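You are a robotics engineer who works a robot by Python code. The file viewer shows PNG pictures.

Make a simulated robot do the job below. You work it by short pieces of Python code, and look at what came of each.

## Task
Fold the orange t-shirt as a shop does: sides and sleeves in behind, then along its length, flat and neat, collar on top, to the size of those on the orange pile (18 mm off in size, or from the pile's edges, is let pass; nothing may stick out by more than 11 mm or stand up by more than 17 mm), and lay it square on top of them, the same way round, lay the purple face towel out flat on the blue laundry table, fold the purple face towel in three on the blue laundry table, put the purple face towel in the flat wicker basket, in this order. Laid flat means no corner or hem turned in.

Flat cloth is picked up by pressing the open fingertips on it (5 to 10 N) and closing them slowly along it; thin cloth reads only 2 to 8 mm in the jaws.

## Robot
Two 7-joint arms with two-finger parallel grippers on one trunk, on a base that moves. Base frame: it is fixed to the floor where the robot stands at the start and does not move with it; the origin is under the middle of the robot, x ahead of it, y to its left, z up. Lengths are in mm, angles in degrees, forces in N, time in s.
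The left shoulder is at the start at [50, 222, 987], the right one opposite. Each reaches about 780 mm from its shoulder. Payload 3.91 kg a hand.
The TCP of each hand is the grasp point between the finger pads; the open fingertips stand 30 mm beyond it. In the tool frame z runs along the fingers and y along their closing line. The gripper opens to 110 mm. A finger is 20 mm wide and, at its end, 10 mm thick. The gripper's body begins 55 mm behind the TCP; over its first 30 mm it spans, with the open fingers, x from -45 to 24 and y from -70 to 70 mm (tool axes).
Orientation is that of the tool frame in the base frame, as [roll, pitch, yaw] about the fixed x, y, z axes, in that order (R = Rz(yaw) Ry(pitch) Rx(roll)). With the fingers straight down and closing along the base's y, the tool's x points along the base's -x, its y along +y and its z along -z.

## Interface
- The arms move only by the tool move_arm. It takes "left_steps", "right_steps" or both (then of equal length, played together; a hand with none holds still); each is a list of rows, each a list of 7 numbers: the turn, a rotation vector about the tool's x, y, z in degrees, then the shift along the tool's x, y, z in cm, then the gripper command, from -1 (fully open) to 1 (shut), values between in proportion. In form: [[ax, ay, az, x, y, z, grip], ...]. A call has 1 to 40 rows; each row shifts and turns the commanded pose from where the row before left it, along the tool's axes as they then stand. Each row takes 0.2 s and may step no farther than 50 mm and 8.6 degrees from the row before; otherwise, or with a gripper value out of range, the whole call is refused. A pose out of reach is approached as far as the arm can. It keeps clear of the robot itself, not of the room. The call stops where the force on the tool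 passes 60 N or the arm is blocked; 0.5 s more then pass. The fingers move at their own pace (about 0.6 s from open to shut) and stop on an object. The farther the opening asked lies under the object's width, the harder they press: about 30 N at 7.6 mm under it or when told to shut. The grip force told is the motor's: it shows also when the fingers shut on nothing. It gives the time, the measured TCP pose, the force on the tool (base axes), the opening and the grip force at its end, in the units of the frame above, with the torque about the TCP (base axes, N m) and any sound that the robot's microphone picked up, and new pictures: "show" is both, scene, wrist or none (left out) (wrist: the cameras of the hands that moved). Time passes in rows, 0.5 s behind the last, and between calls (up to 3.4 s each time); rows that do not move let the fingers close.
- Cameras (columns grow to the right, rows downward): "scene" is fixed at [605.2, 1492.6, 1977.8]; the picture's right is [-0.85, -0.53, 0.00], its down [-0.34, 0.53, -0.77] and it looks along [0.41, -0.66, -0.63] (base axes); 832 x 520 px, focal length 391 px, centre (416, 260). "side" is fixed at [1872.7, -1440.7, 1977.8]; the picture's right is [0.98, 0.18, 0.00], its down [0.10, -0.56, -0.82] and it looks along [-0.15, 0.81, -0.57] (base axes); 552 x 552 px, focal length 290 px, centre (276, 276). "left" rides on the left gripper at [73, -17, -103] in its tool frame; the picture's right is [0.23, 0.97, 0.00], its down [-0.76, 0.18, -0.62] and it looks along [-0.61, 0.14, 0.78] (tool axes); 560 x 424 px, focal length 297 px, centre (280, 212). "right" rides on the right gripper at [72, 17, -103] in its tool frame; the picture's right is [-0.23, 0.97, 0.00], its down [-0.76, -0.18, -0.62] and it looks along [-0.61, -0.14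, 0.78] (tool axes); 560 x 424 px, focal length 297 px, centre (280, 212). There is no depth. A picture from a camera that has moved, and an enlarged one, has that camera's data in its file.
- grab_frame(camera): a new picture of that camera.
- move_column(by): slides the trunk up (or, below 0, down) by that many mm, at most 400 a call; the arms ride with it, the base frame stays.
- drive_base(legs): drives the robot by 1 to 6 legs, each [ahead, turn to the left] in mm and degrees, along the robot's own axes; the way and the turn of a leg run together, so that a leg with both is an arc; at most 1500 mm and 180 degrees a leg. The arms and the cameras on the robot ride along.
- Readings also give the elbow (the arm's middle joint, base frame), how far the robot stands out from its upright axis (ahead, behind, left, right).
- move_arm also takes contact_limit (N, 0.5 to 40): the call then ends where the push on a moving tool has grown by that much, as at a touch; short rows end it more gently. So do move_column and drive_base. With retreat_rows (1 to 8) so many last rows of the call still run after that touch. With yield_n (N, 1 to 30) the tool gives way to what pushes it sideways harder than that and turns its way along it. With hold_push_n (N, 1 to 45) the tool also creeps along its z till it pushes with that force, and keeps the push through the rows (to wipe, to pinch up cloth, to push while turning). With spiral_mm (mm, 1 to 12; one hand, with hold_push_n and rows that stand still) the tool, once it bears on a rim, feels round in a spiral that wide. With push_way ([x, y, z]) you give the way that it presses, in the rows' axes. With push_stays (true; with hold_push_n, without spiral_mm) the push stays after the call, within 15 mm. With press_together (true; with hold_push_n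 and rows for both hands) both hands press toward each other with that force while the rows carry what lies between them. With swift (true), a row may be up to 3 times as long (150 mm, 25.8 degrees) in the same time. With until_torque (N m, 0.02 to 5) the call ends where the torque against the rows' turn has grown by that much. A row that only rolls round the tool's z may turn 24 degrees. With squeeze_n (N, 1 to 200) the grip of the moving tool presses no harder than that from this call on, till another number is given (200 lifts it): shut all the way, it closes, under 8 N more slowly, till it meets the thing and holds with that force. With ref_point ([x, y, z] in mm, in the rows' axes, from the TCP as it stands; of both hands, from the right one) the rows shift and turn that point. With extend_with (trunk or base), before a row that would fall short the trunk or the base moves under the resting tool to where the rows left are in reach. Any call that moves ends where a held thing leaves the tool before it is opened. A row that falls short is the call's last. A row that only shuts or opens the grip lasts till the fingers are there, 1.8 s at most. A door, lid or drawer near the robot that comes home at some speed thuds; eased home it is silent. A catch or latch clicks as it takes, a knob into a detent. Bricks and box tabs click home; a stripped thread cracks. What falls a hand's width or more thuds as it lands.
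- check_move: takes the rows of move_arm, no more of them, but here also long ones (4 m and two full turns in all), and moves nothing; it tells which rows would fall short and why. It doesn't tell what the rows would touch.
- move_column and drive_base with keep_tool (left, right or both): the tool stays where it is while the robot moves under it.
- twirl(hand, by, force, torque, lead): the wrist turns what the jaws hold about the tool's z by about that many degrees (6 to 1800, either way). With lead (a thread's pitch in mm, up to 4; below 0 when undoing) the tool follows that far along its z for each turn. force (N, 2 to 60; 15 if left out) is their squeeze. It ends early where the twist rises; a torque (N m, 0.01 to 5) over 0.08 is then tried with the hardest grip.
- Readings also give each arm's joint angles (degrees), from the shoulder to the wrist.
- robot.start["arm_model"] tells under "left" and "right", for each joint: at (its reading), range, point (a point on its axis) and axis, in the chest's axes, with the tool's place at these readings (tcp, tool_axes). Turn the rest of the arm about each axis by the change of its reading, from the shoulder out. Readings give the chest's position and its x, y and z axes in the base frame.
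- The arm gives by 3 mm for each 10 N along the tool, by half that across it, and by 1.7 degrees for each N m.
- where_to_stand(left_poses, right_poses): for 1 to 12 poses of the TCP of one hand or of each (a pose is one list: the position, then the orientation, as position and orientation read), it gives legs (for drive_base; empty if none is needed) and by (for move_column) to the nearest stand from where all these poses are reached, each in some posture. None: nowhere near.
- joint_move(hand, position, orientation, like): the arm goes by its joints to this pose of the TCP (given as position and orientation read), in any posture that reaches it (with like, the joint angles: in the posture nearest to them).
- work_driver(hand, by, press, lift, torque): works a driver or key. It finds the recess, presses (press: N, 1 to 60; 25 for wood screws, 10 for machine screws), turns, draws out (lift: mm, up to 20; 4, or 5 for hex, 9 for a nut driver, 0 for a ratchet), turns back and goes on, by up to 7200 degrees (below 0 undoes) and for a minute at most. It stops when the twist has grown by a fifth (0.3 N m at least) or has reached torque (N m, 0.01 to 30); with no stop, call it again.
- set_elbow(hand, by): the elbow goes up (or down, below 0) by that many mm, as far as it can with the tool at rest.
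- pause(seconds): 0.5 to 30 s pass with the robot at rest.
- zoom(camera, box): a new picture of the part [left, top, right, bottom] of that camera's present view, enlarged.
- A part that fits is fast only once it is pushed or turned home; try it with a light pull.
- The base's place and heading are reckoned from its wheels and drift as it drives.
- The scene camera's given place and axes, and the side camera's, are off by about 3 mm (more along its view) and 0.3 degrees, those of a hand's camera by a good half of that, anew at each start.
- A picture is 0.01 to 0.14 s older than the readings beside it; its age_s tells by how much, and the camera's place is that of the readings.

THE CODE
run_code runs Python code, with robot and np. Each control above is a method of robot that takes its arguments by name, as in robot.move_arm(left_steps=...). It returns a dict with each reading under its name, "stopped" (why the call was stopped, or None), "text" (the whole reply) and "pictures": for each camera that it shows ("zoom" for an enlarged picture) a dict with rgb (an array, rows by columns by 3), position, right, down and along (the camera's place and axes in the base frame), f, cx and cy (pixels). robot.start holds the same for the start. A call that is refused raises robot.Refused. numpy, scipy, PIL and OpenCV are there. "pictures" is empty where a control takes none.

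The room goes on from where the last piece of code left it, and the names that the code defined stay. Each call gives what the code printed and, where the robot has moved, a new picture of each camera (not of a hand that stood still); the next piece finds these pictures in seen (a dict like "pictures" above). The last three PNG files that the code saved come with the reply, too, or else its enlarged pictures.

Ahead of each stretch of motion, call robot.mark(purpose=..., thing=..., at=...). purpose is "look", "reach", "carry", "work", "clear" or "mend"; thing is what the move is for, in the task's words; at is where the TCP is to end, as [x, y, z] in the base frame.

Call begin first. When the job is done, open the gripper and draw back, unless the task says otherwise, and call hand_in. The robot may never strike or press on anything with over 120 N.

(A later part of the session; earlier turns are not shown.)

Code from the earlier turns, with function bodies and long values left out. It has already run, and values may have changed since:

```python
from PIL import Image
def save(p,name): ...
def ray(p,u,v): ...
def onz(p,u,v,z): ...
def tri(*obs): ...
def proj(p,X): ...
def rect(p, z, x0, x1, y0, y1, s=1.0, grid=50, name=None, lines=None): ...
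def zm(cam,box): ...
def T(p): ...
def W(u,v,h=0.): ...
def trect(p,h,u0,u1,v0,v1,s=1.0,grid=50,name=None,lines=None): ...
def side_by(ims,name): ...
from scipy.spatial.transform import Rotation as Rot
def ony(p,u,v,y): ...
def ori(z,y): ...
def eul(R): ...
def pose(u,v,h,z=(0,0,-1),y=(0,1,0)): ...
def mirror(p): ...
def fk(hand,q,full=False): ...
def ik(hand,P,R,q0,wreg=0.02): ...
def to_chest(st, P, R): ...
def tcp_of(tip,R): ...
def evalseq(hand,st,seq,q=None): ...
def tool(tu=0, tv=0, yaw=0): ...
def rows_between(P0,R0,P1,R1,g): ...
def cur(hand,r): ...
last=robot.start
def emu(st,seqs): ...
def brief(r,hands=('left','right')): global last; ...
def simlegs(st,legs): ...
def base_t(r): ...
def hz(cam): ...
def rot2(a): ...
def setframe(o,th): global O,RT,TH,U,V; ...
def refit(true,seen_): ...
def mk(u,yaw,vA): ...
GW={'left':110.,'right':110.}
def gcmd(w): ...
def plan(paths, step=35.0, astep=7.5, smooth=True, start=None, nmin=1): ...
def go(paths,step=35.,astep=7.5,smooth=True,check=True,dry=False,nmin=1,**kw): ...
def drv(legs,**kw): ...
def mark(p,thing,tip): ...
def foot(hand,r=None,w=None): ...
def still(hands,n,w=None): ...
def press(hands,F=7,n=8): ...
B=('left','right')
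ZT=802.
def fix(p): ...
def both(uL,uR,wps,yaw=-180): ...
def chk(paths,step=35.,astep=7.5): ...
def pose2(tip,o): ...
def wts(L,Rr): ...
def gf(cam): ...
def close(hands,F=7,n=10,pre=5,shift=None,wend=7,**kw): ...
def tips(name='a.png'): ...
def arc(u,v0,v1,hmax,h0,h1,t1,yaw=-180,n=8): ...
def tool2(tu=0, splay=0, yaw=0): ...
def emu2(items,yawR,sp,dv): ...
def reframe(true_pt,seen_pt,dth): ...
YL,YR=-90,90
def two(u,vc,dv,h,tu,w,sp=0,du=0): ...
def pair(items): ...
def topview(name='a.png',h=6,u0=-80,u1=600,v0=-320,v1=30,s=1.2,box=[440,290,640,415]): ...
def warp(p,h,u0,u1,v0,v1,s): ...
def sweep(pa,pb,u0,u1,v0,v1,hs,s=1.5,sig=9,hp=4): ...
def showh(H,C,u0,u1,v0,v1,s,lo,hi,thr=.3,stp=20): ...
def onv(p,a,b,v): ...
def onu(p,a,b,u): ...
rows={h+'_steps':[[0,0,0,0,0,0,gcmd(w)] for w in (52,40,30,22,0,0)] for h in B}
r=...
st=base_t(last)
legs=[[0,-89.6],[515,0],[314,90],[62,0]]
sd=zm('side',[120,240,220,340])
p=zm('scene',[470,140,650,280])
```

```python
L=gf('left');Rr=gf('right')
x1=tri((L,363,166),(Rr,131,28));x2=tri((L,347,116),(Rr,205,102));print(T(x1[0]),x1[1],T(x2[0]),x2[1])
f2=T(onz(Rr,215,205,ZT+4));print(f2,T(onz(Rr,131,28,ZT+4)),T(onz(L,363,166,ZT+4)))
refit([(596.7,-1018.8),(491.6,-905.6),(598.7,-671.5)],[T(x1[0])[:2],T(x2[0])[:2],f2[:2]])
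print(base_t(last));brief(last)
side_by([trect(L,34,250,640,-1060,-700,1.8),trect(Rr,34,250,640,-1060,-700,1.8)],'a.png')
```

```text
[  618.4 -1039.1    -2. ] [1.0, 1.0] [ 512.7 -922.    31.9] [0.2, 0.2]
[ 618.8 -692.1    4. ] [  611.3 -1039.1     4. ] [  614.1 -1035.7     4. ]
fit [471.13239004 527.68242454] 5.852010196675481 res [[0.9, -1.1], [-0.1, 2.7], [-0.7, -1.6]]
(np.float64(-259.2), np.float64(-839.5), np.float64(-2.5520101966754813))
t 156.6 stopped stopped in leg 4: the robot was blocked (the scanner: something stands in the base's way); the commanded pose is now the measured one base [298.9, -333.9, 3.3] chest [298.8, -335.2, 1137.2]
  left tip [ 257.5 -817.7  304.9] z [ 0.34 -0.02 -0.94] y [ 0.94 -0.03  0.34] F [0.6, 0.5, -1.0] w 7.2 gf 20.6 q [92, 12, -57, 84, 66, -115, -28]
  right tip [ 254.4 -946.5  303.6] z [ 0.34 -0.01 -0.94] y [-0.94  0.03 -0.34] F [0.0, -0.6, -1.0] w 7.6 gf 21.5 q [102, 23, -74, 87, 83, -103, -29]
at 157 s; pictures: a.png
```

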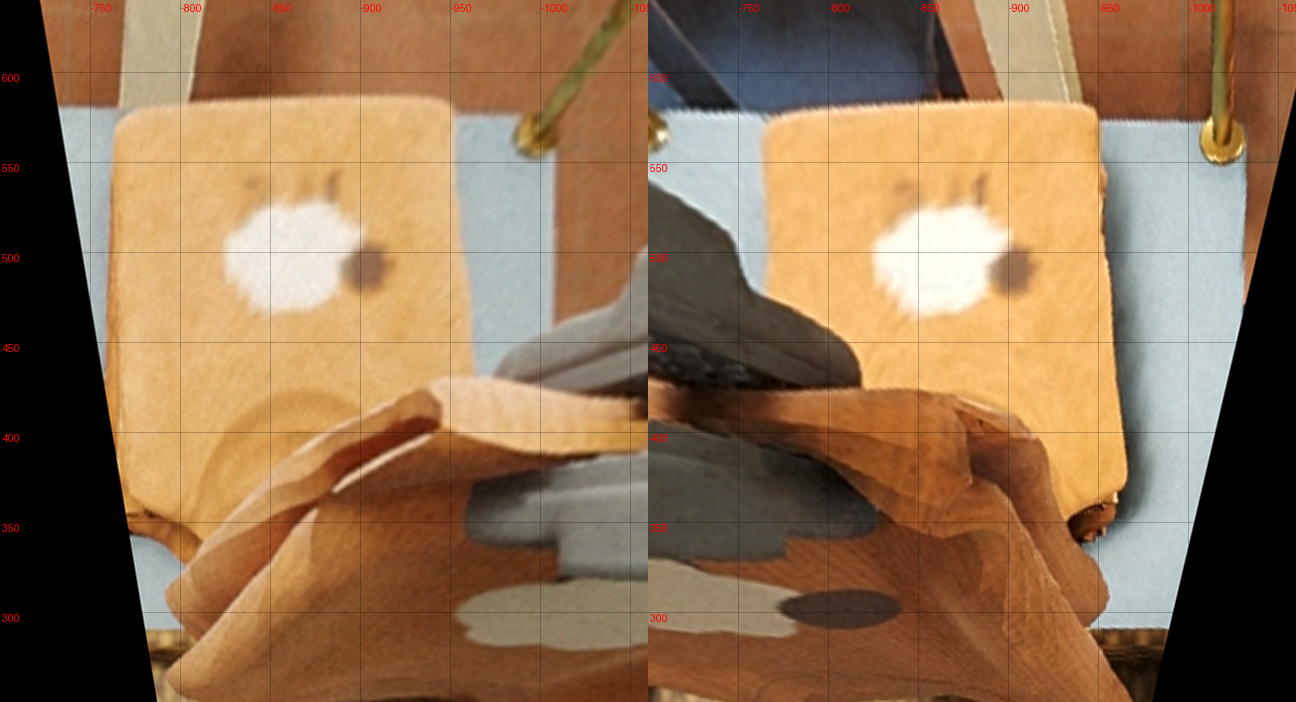

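```python
r=robot.move_column(by=95);brief(r,())
drv([[85,3]]);brief(last)
L=gf('left');Rr=gf('right')
k=zm('side',[40,300,160,420]);save(k,'b.png')
side_by([trect(L,34,250,640,-1060,-650,1.6),trect(Rr,34,250,640,-1060,-650,1.6)],'a.png')
```

```text
t 158.3 stopped None base [298.9, -333.9, 3.3] chest [299.0, -335.2, 1231.8]
t 160.2 stopped stopped in leg 1: the robot was blocked (the scanner: something stands in the base's way); the commanded pose is now the measured one base [298.9, -333.9, 3.3] chest [298.8, -335.2, 1231.8]
table base [-259.2 -839.5   -2.6] []
t 160.2 stopped stopped in leg 1: the robot was blocked (the scanner: something stands in the base's way); the commanded pose is now the measured one base [298.9, -333.9, 3.3] chest [298.8, -335.2, 1231.8]
  left tip [ 257.7 -818.   399.1] z [ 0.34 -0.02 -0.94] y [ 0.94 -0.03  0.34] F [0.3, -0.8, -1.0] w 7.2 gf 19.9 q [92, 12, -57, 84, 67, -115, -28]
  right tip [ 254.2 -946.6  398.5] z [ 0.34 -0.01 -0.94] y [-0.94  0.03 -0.34] F [2.4, -0.8, -3.0] w 7.6 gf 21.4 q [103, 23, -74, 87, 83, -103, -29]
at 161 s; pictures: scene, right, left, side, b.png, a.png
```

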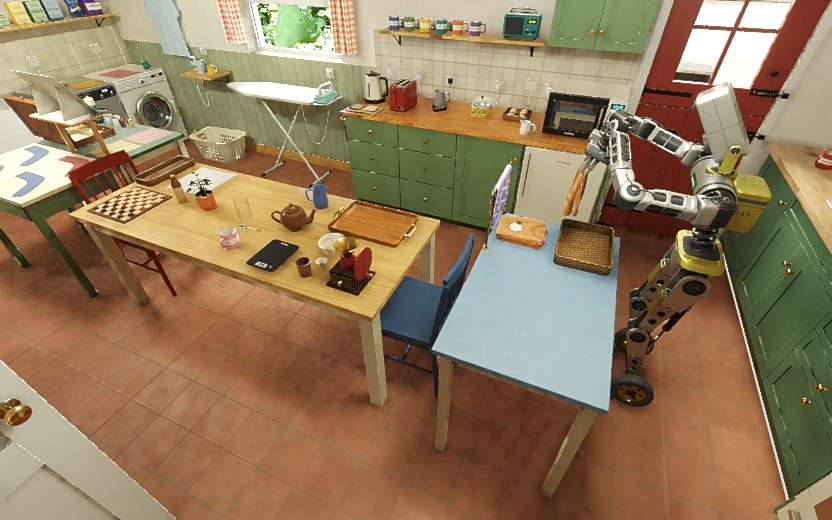

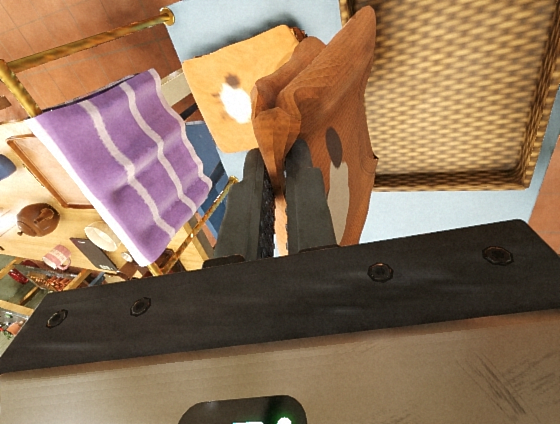

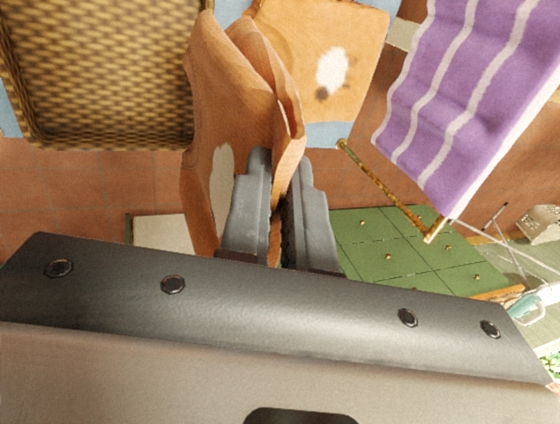

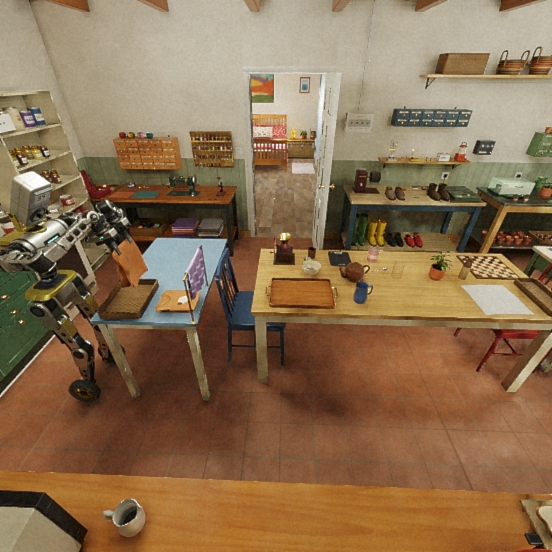

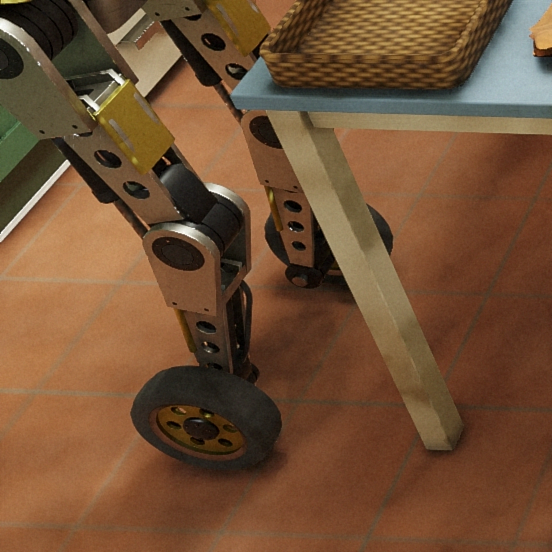

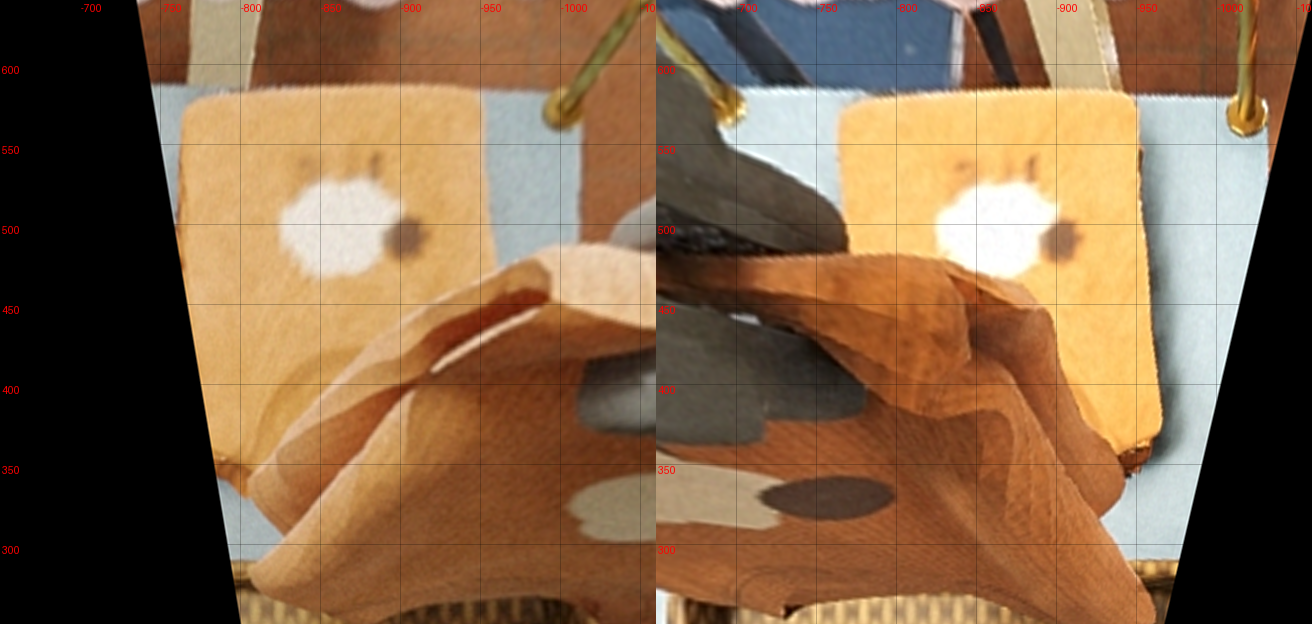

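```python
legs=[[0,73],[232,-45],[0,-39]]
simlegs(base_t(last),legs)
drv(legs);brief(last)
L=gf('left');Rr=gf('right')
```

```text
-259 -840 70.4
-108 -672 25.4
-108 -672 -13.6
t 170.6 stopped stopped in leg 2: the robot was blocked (the scanner: something stands in the base's way); the commanded pose is now the measured one base [369.8, -218.6, 46.8] chest [367.7, -214.0, 1231.8]
table base [-176.9 -732.1   40.9] []
t 170.6 stopped stopped in leg 2: the robot was blocked (the scanner: something stands in the base's way); the commanded pose is now the measured one base [369.8, -218.6, 46.8] chest [367.7, -214.0, 1231.8]
  left tip [ 181.3 -354.9  398.9] z [ 0.26  0.23 -0.94] y [0.7  0.63 0.34] F [1.0, 1.5, -1.5] w 7.2 gf 20.3 q [92, 12, -57, 84, 67, -115, -28]
  right tip [ 267.1 -450.8  398.4] z [ 0.25  0.22 -0.94] y [-0.7  -0.63 -0.34] F [2.9, 1.5, -0.7] w 7.6 gf 21.6 q [103, 23, -74, 87, 83, -103, -29]
at 171 s; pictures: scene, right, left, side
```

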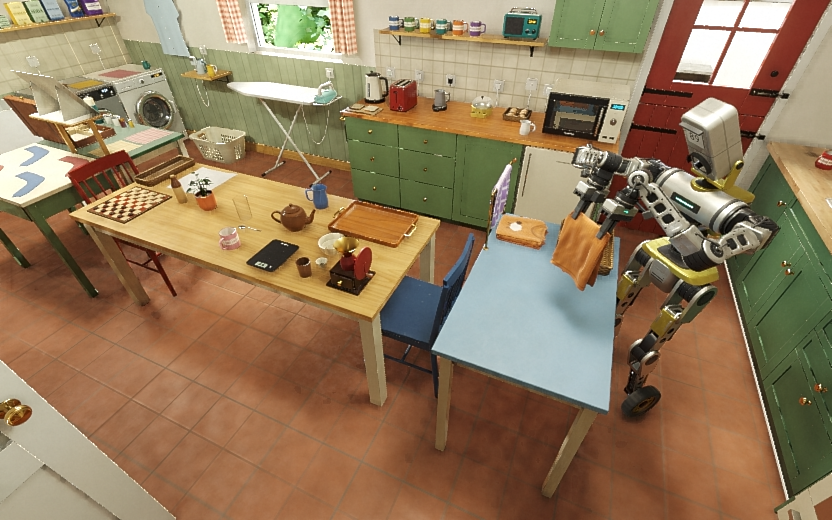

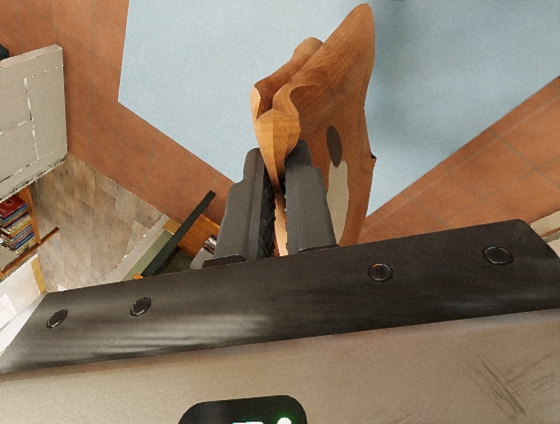

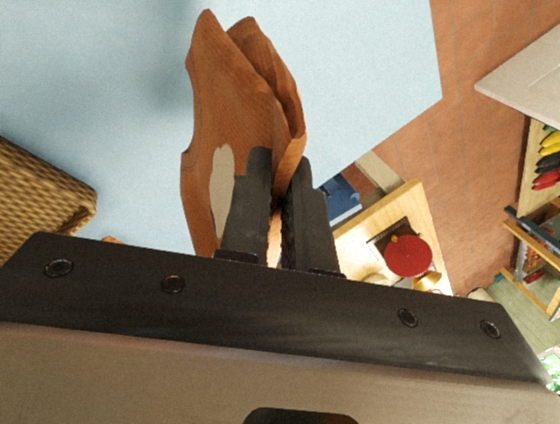

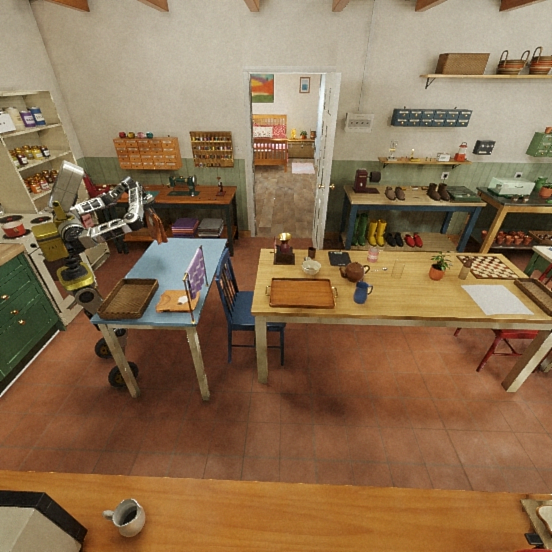

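```python
drv([[0,-50]]);brief(last)
L=gf('left');Rr=gf('right')
side_by([trect(L,34,250,660,-1060,-640,1.6),trect(Rr,34,250,660,-1060,-640,1.6)],'a.png')
```

```text
t 173.5 stopped None base [368.6, -214.2, -1.9] chest [367.7, -214.2, 1231.8]
table base [-177.6 -727.6   -7.8] []
t 173.5 stopped None base [368.6, -214.2, -1.9] chest [367.7, -214.2, 1231.8]
  left tip [ 338.8 -751.6  398.9] z [ 0.34 -0.05 -0.94] y [ 0.93 -0.11  0.34] F [1.5, 0.0, -1.5] w 7.2 gf 19.8 q [92, 12, -57, 84, 67, -115, -28]
  right tip [ 323.8 -879.8  398.6] z [ 0.33 -0.04 -0.94] y [-0.93  0.12 -0.34] F [2.8, -1.3, -0.2] w 7.6 gf 21.3 q [103, 23, -74, 87, 83, -103, -29]
at 174 s; pictures: scene, right, left, side, a.png
```

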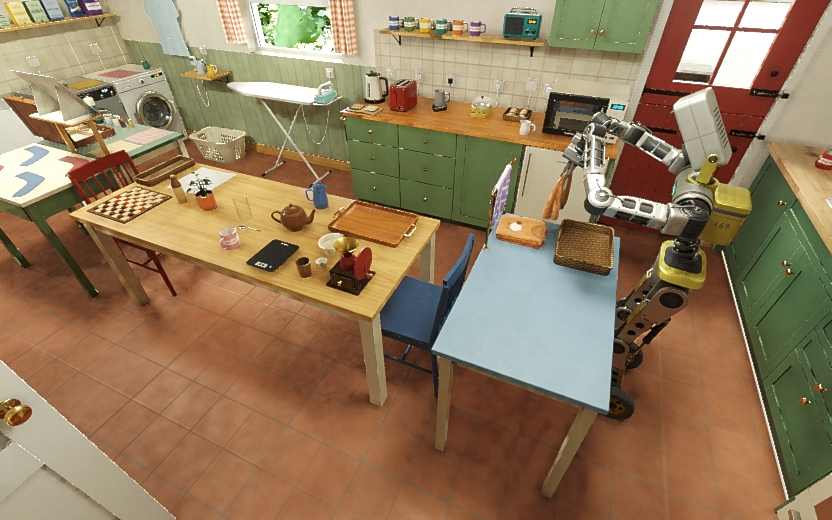

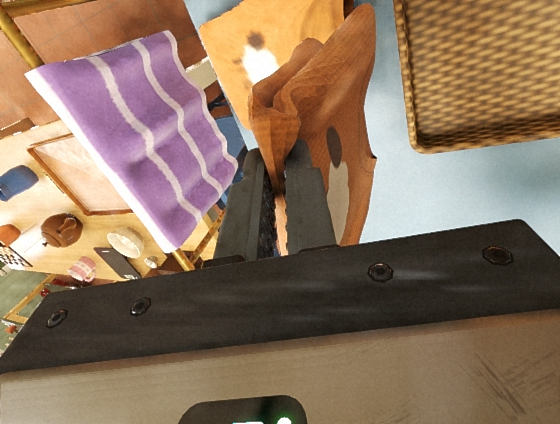

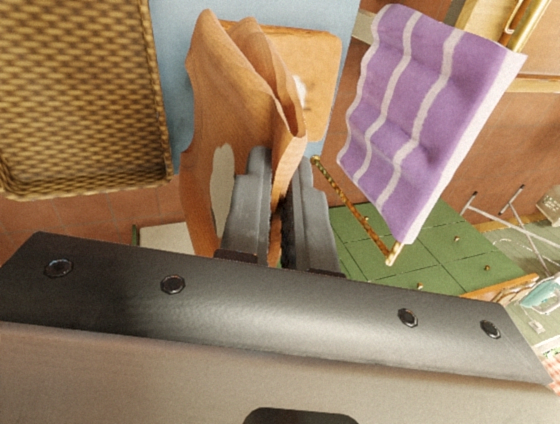

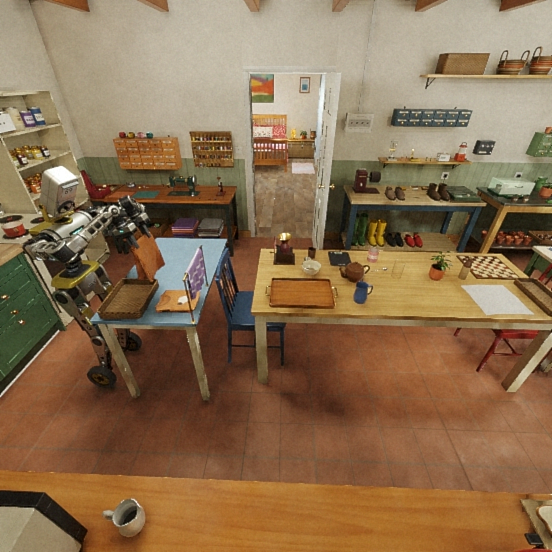

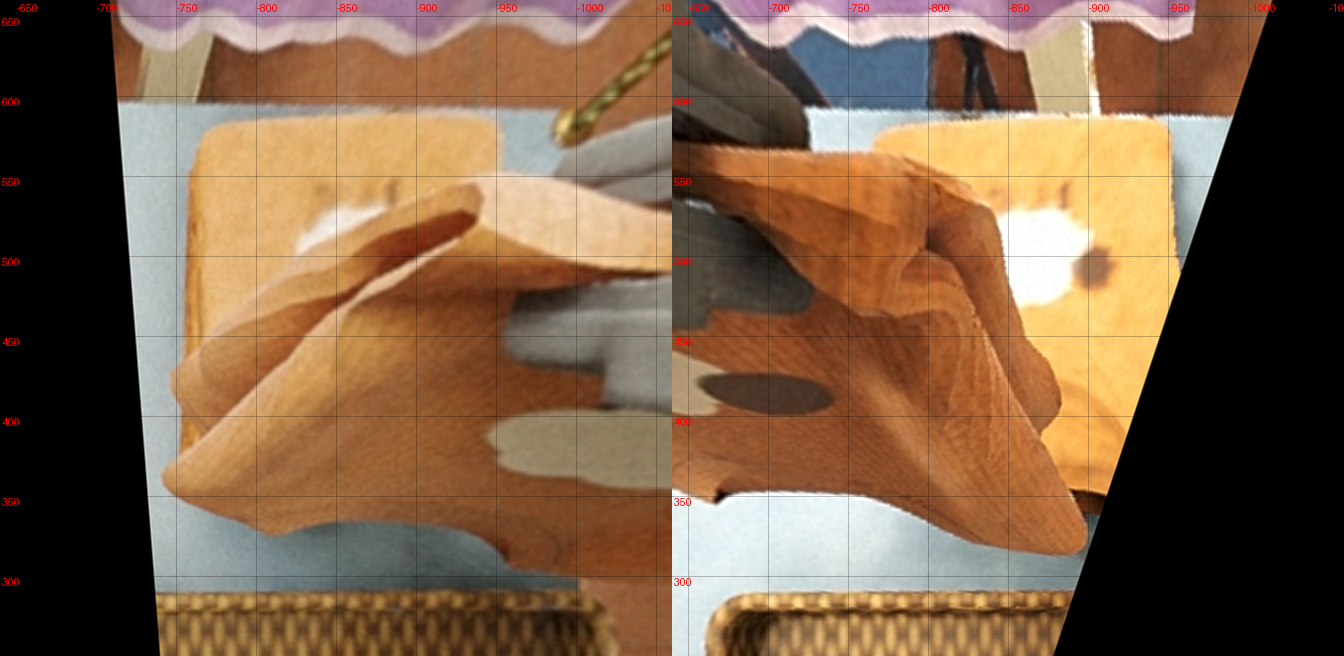

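```python
PSI=2.8
def pp(u,h,tu,w=0,dv=64.5,dvc=0,psi=None):
    psi=PSI if psi is None else psi
    a=np.radians(psi);vc=-865+dvc+np.tan(np.radians(PSI))*(u-365);Rz=Rot.from_euler('z',psi,degrees=True).as_matrix()
    return (((u-dv*np.sin(a),vc+dv*np.cos(a),h),Rz@tool2(tu,0,YL),w),((u+dv*np.sin(a),vc-dv*np.cos(a),h),Rz@tool2(tu,0,YR),w))
def ppath(items):
    a=[pp(*i) for i in items];return dict(left=[x[0] for x in a],right=[x[1] for x in a])
r=go(ppath([(322,375,15)]),step=18,astep=4)
r=robot.move_column(by=-110);brief(r)
sd=fix(zm('side',[135,260,205,330]));p=fix(zm('scene',[490,165,610,255]))
side_by([Image.fromarray(p['rgb']),Image.fromarray(sd['rgb'])],'a.png')
print(chk(ppath([(328,225,15),(357,215,20),(400,195,25),(450,150,32),(500,100,40),(535,72,45),(585,62,58)]),step=20))
```

```text
t 175.9 stopped None base [368.6, -214.2, -1.9] chest [367.7, -214.1, 1231.8]
  left tip [ 318.  -802.8  375.2] z [ 0.26  0.02 -0.97] y [0.96 0.05 0.26] F [0.3, 0.0, -0.5] w 7.2 gf 19.5 q [100, 5, -72, 75, 79, -108, -13]
  right tip [ 324.3 -930.8  375. ] z [ 0.26  0.01 -0.97] y [-0.96 -0.04 -0.26] F [0.8, -0.8, -0.9] w 7.6 gf 21.4 q [99, 31, -73, 86, 86, -101, -46]
t 178.2 stopped None base [368.6, -214.2, -1.9] chest [367.6, -214.0, 1122.9]
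  left tip [ 317.9 -803.1  267. ] z [ 0.26  0.01 -0.97] y [0.96 0.05 0.26] F [1.4, 0.1, -0.2] w 7.2 gf 19.6 q [100, 5, -72, 75, 79, -108, -13]
  right tip [ 324.2 -930.8  266.1] z [ 0.26  0.01 -0.97] y [-0.96 -0.04 -0.26] F [0.0, -1.4, -1.4] w 7.6 gf 21.2 q [99, 31, -73, 86, 86, -101, -46]
(18, 'every row is in reach')
at 179 s; pictures: scene, right, left, side, a.png
```

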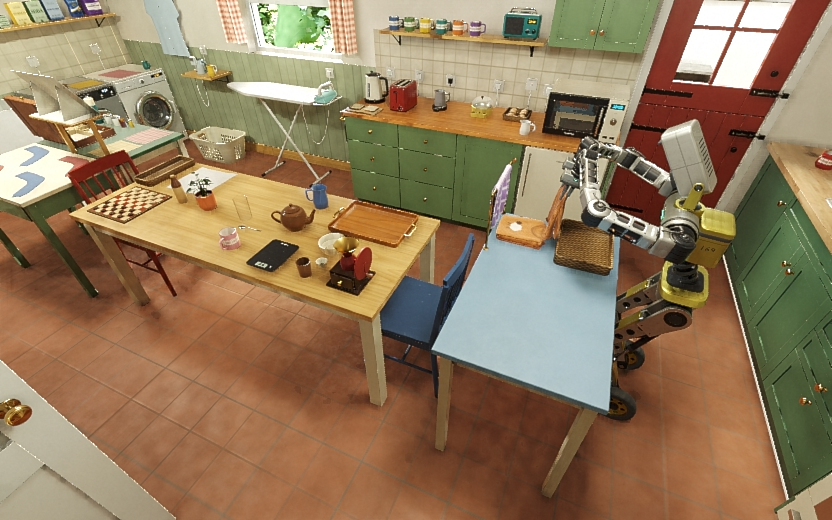

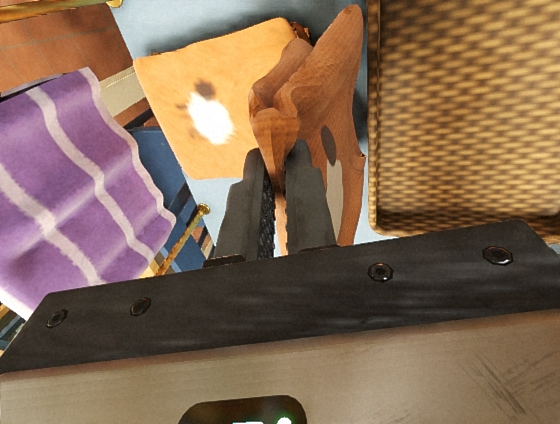

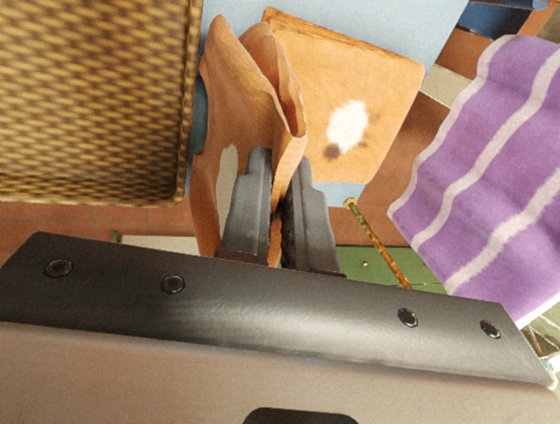

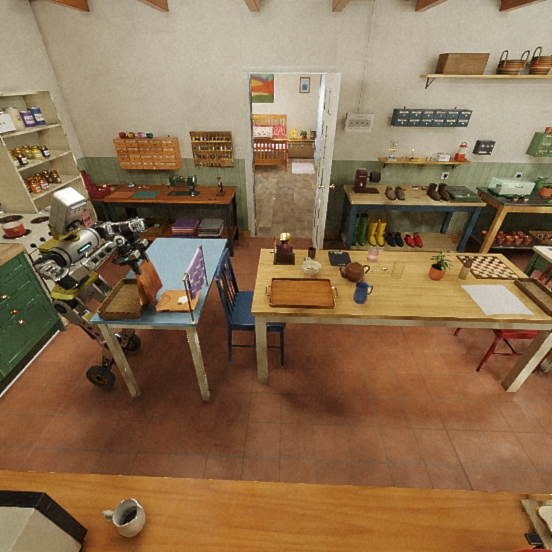

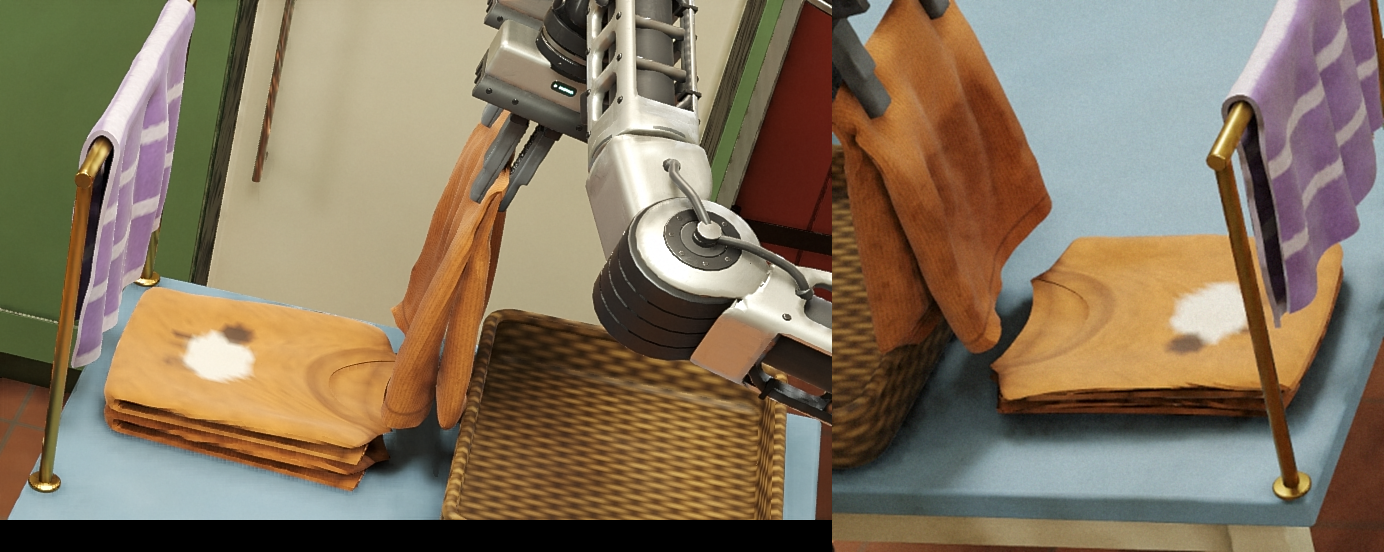

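```python
print('hemR',onv(sd,150,351,-955),'shR',onv(sd,54,351,-965),'hemL',onv(p,400,428,-778),onv(sd,219,213,-778),'shL',onv(p,446,428,-772))
print('hemR2',onv(p,396,325,-955))
L=gf('left');Rr=gf('right')
for n,a_,b_ in[('shL',(L,220,15),(p,446,428)),('hemL',(L,259,22),(p,400,428)),('shR',(Rr,355,5),(sd,54,351)),('hemR',(Rr,303,39),(sd,150,351))]:
    x=tri(a_,b_);print(n,T(x[0]),x[1])
```

```text
hemR [ 361.3 -955.    67.7] shR [ 295.2 -965.    74.3] hemL [ 332.3 -778.    63.9] [ 348.2 -778.    62.1] shL [ 297.4 -772.    78.2]
hemR2 [ 361.6 -955.    50.6]
shL [ 299.9 -769.    80.8] [2.7, 2.7]
hemL [ 335.4 -766.2   73.1] [3.6, 3.6]
shR [ 299.2 -971.    79.5] [0.1, 0.1]
hemR [ 353.7 -946.6   58.4] [2.4, 2.4]
at 179 s; pictures: none, as the robot has not moved
```

```python
r=go(ppath([(323,234,15),(357,220,19),(402,197,24),(452,154,31),(500,108,39)]),step=14,astep=4)
sd=fix(zm('side',[140,265,210,330]));p=fix(zm('scene',[485,180,585,255]))
side_by([Image.fromarray(p['rgb']),Image.fromarray(sd['rgb'])],'a.png')
```

```text
t 182.9 stopped None base [368.6, -214.2, -1.9] chest [367.7, -214.0, 1121.6]
  left tip [ 497.  -793.3  106.6] z [ 0.63  0.03 -0.78] y [0.78 0.04 0.63] F [-0.3, 0.3, 0.5] w 7.2 gf 20.3 q [87, 2, -94, 53, 54, -69, -19]
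  right tip [ 502.8 -921.3  107. ] z [ 0.63  0.03 -0.78] y [-0.78 -0.04 -0.63] F [1.9, -0.3, 0.1] w 7.6 gf 20.7 q [81, 19, -81, 60, 58, -58, -54]
at 183 s; pictures: scene, right, left, side, a.png
```

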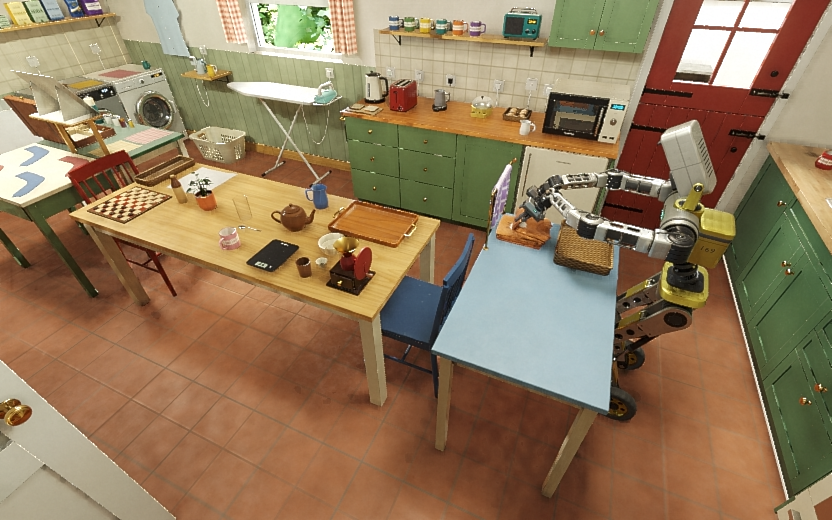

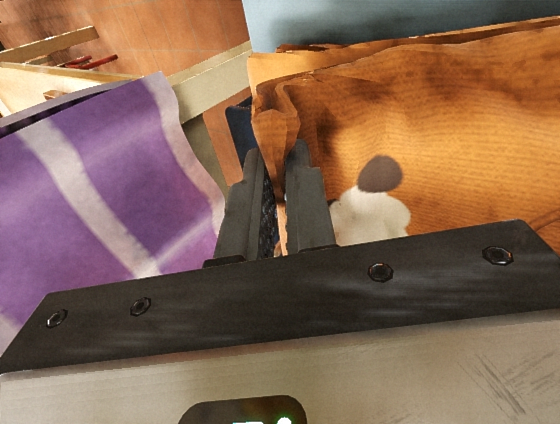

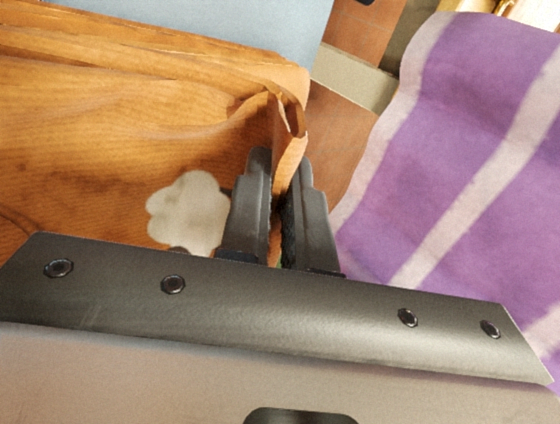

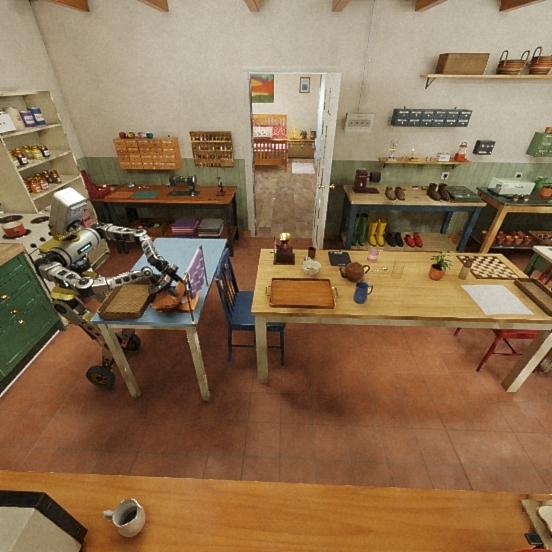

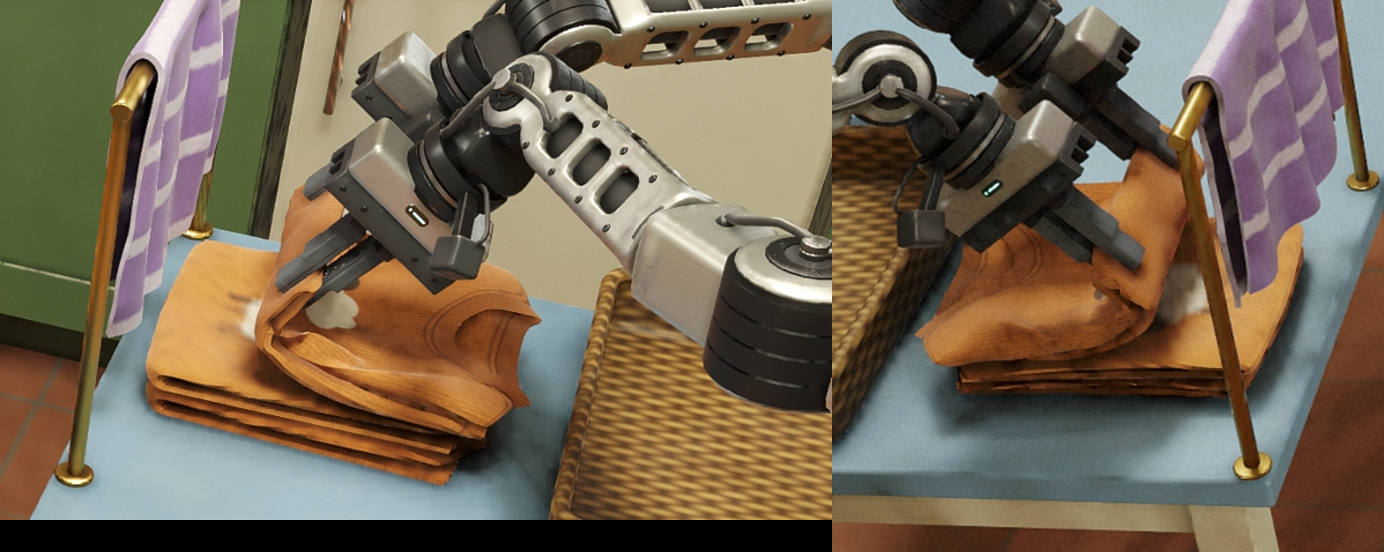

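```python
x=tri((p,541,321),(sd,85,334));print('tipR',T(x[0]),x[1]);h=T(x[0])[2]
print('tipL',T(onz(p,530,405,ZT+h)),'shL',T(onz(p,492,422,ZT+52)),'hemL',T(onz(p,485,436,ZT+38)),'shR',T(onz(sd,108,363,ZT+48)))
side_by([trect(p,50,270,620,-1020,-720,1.8),trect(sd,50,270,620,-1020,-720,1.8)],'a.png')
```

```text
tipR [ 325.2 -931.    43.9] [1.4, 1.4]
tipL [ 314.9 -821.6   43.9] shL [ 335.8 -778.4   52. ] hemL [ 338.  -780.2   38. ] shR [ 359.5 -968.    48. ]
at 183 s; pictures: a.png
```

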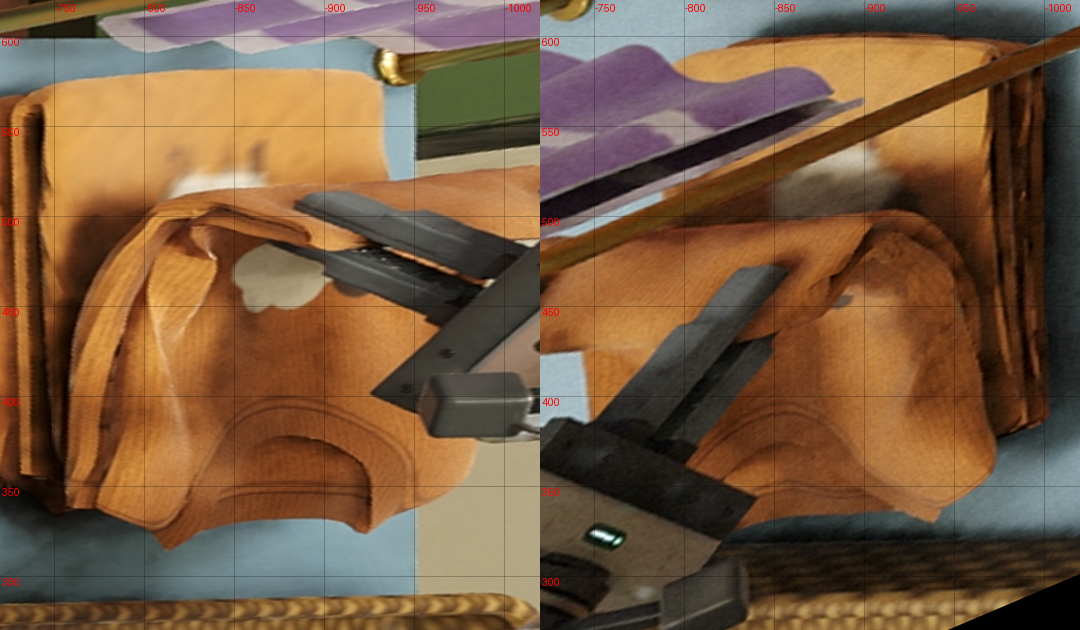

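```python
r=go(ppath([(520,88,42),(534,76,44)]),step=8,astep=3)
sd=fix(zm('side',[140,265,210,330]));p=fix(zm('scene',[485,180,585,255]))
side_by([Image.fromarray(p['rgb']),Image.fromarray(sd['rgb'])],'a.png')
```

```text
t 188.6 stopped None base [368.6, -214.2, -1.9] chest [367.6, -214.1, 1121.6]
  left tip [ 530.4 -792.1   76. ] z [ 0.69  0.03 -0.72] y [0.72 0.03 0.69] F [0.3, 0.1, -0.1] w 7.2 gf 20.0 q [83, -3, -96, 41, 48, -59, -20]
  right tip [ 536.7 -921.7   76. ] z [ 0.7   0.04 -0.72] y [-0.72 -0.04 -0.7 ] F [1.4, -0.3, 0.9] w 7.6 gf 21.3 q [77, 14, -81, 49, 54, -47, -56]
at 189 s; pictures: scene, right, left, side, a.png
```

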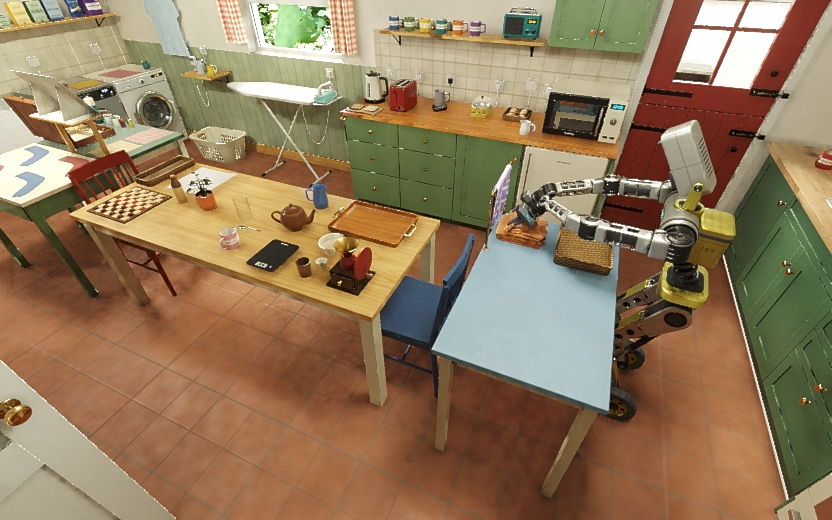

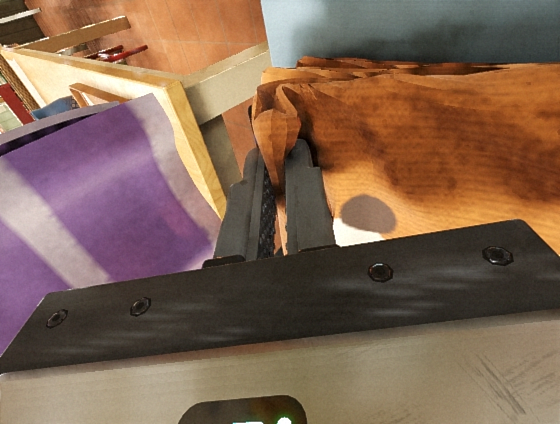

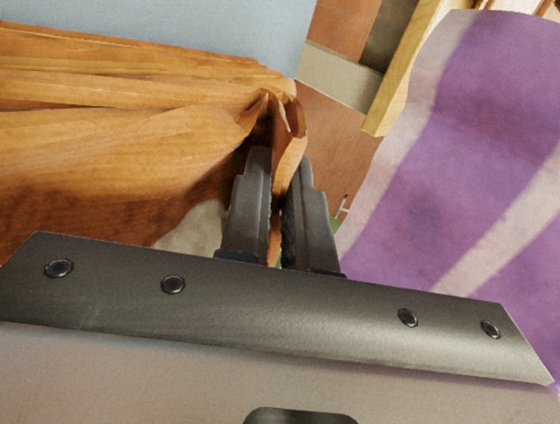

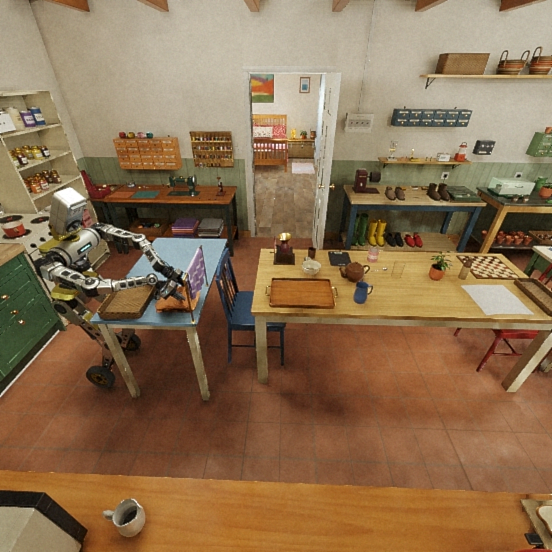

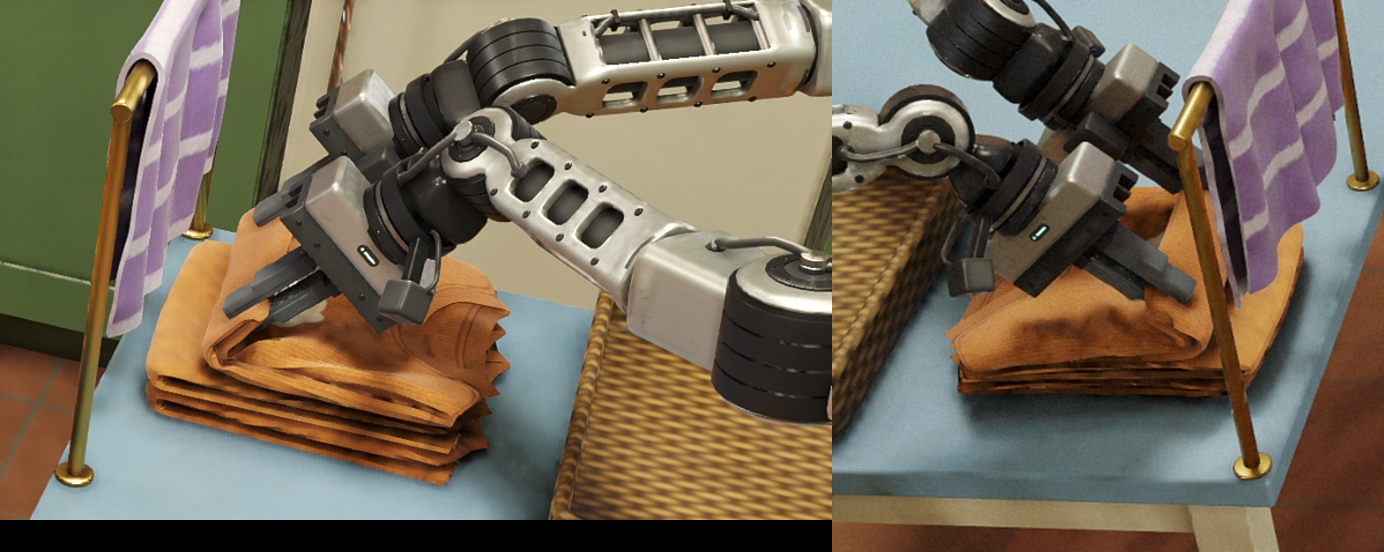

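```python
x=tri((p,510,312),(sd,113,335));print('tipR',T(x[0]),x[1]);h=T(x[0])[2]
print('tipL',T(onz(p,499,394,ZT+h)))
a=zm('scene',[525,205,555,255]);b=zm('side',[150,292,175,317])
side_by([Image.fromarray(a['rgb']),Image.fromarray(b['rgb'])],'a.png')
```

```text
tipR [ 347.8 -932.6   44.8] [1.1, 1.1]
tipL [ 337.1 -824.9   44.8]
at 190 s; pictures: a.png
```

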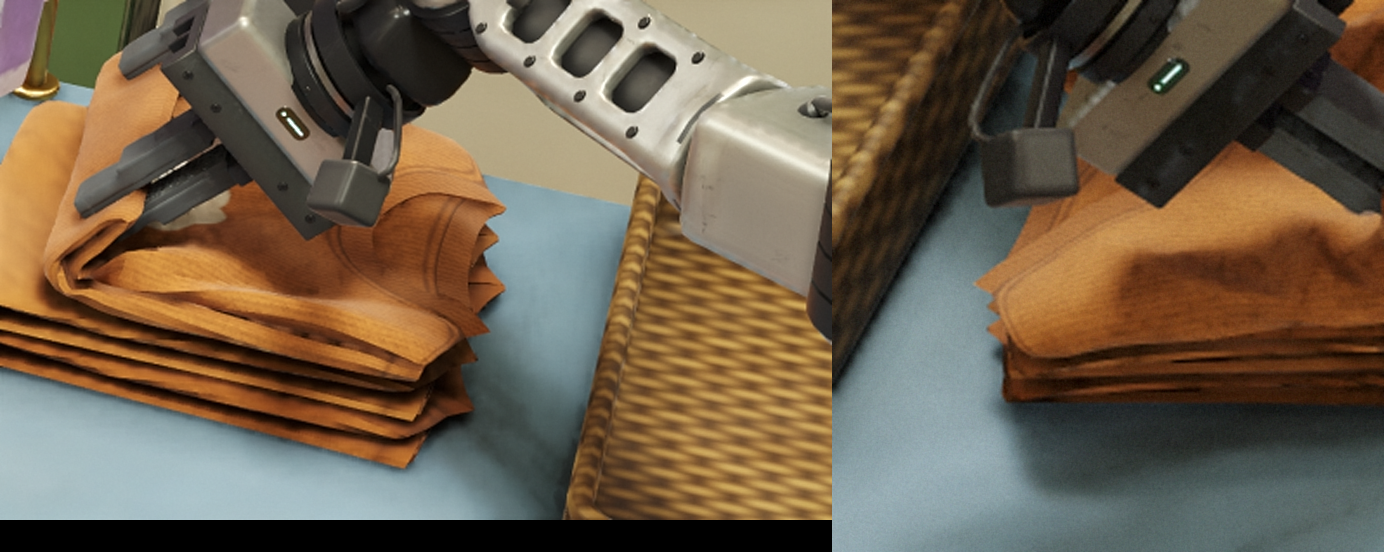

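```python
mark('clear','orange t-shirt',(520,-860,110))
r=go(ppath([(543,90,44,42)]),step=4,astep=3,nmin=5)
sd=fix(zm('side',[160,275,210,325]));p=fix(zm('scene',[485,190,555,250]))
side_by([Image.fromarray(p['rgb']),Image.fromarray(sd['rgb'])],'a.png')
```

```text
t 191.5 stopped None base [368.6, -214.2, -1.9] chest [367.7, -214.0, 1121.6]
  left tip [ 539.9 -792.6   89.6] z [ 0.69  0.03 -0.72] y [0.72 0.04 0.69] F [0.4, 0.2, -0.9] w 42.2 gf 0.1 q [84, -5, -95, 36, 50, -59, -24]
  right tip [ 546.8 -920.7   89.9] z [ 0.69  0.03 -0.72] y [-0.72 -0.03 -0.69] F [1.8, -1.5, 0.3] w 41.6 gf 0.0 q [79, 11, -80, 44, 56, -47, -60]
at 192 s; pictures: scene, right, left, side, a.png
```

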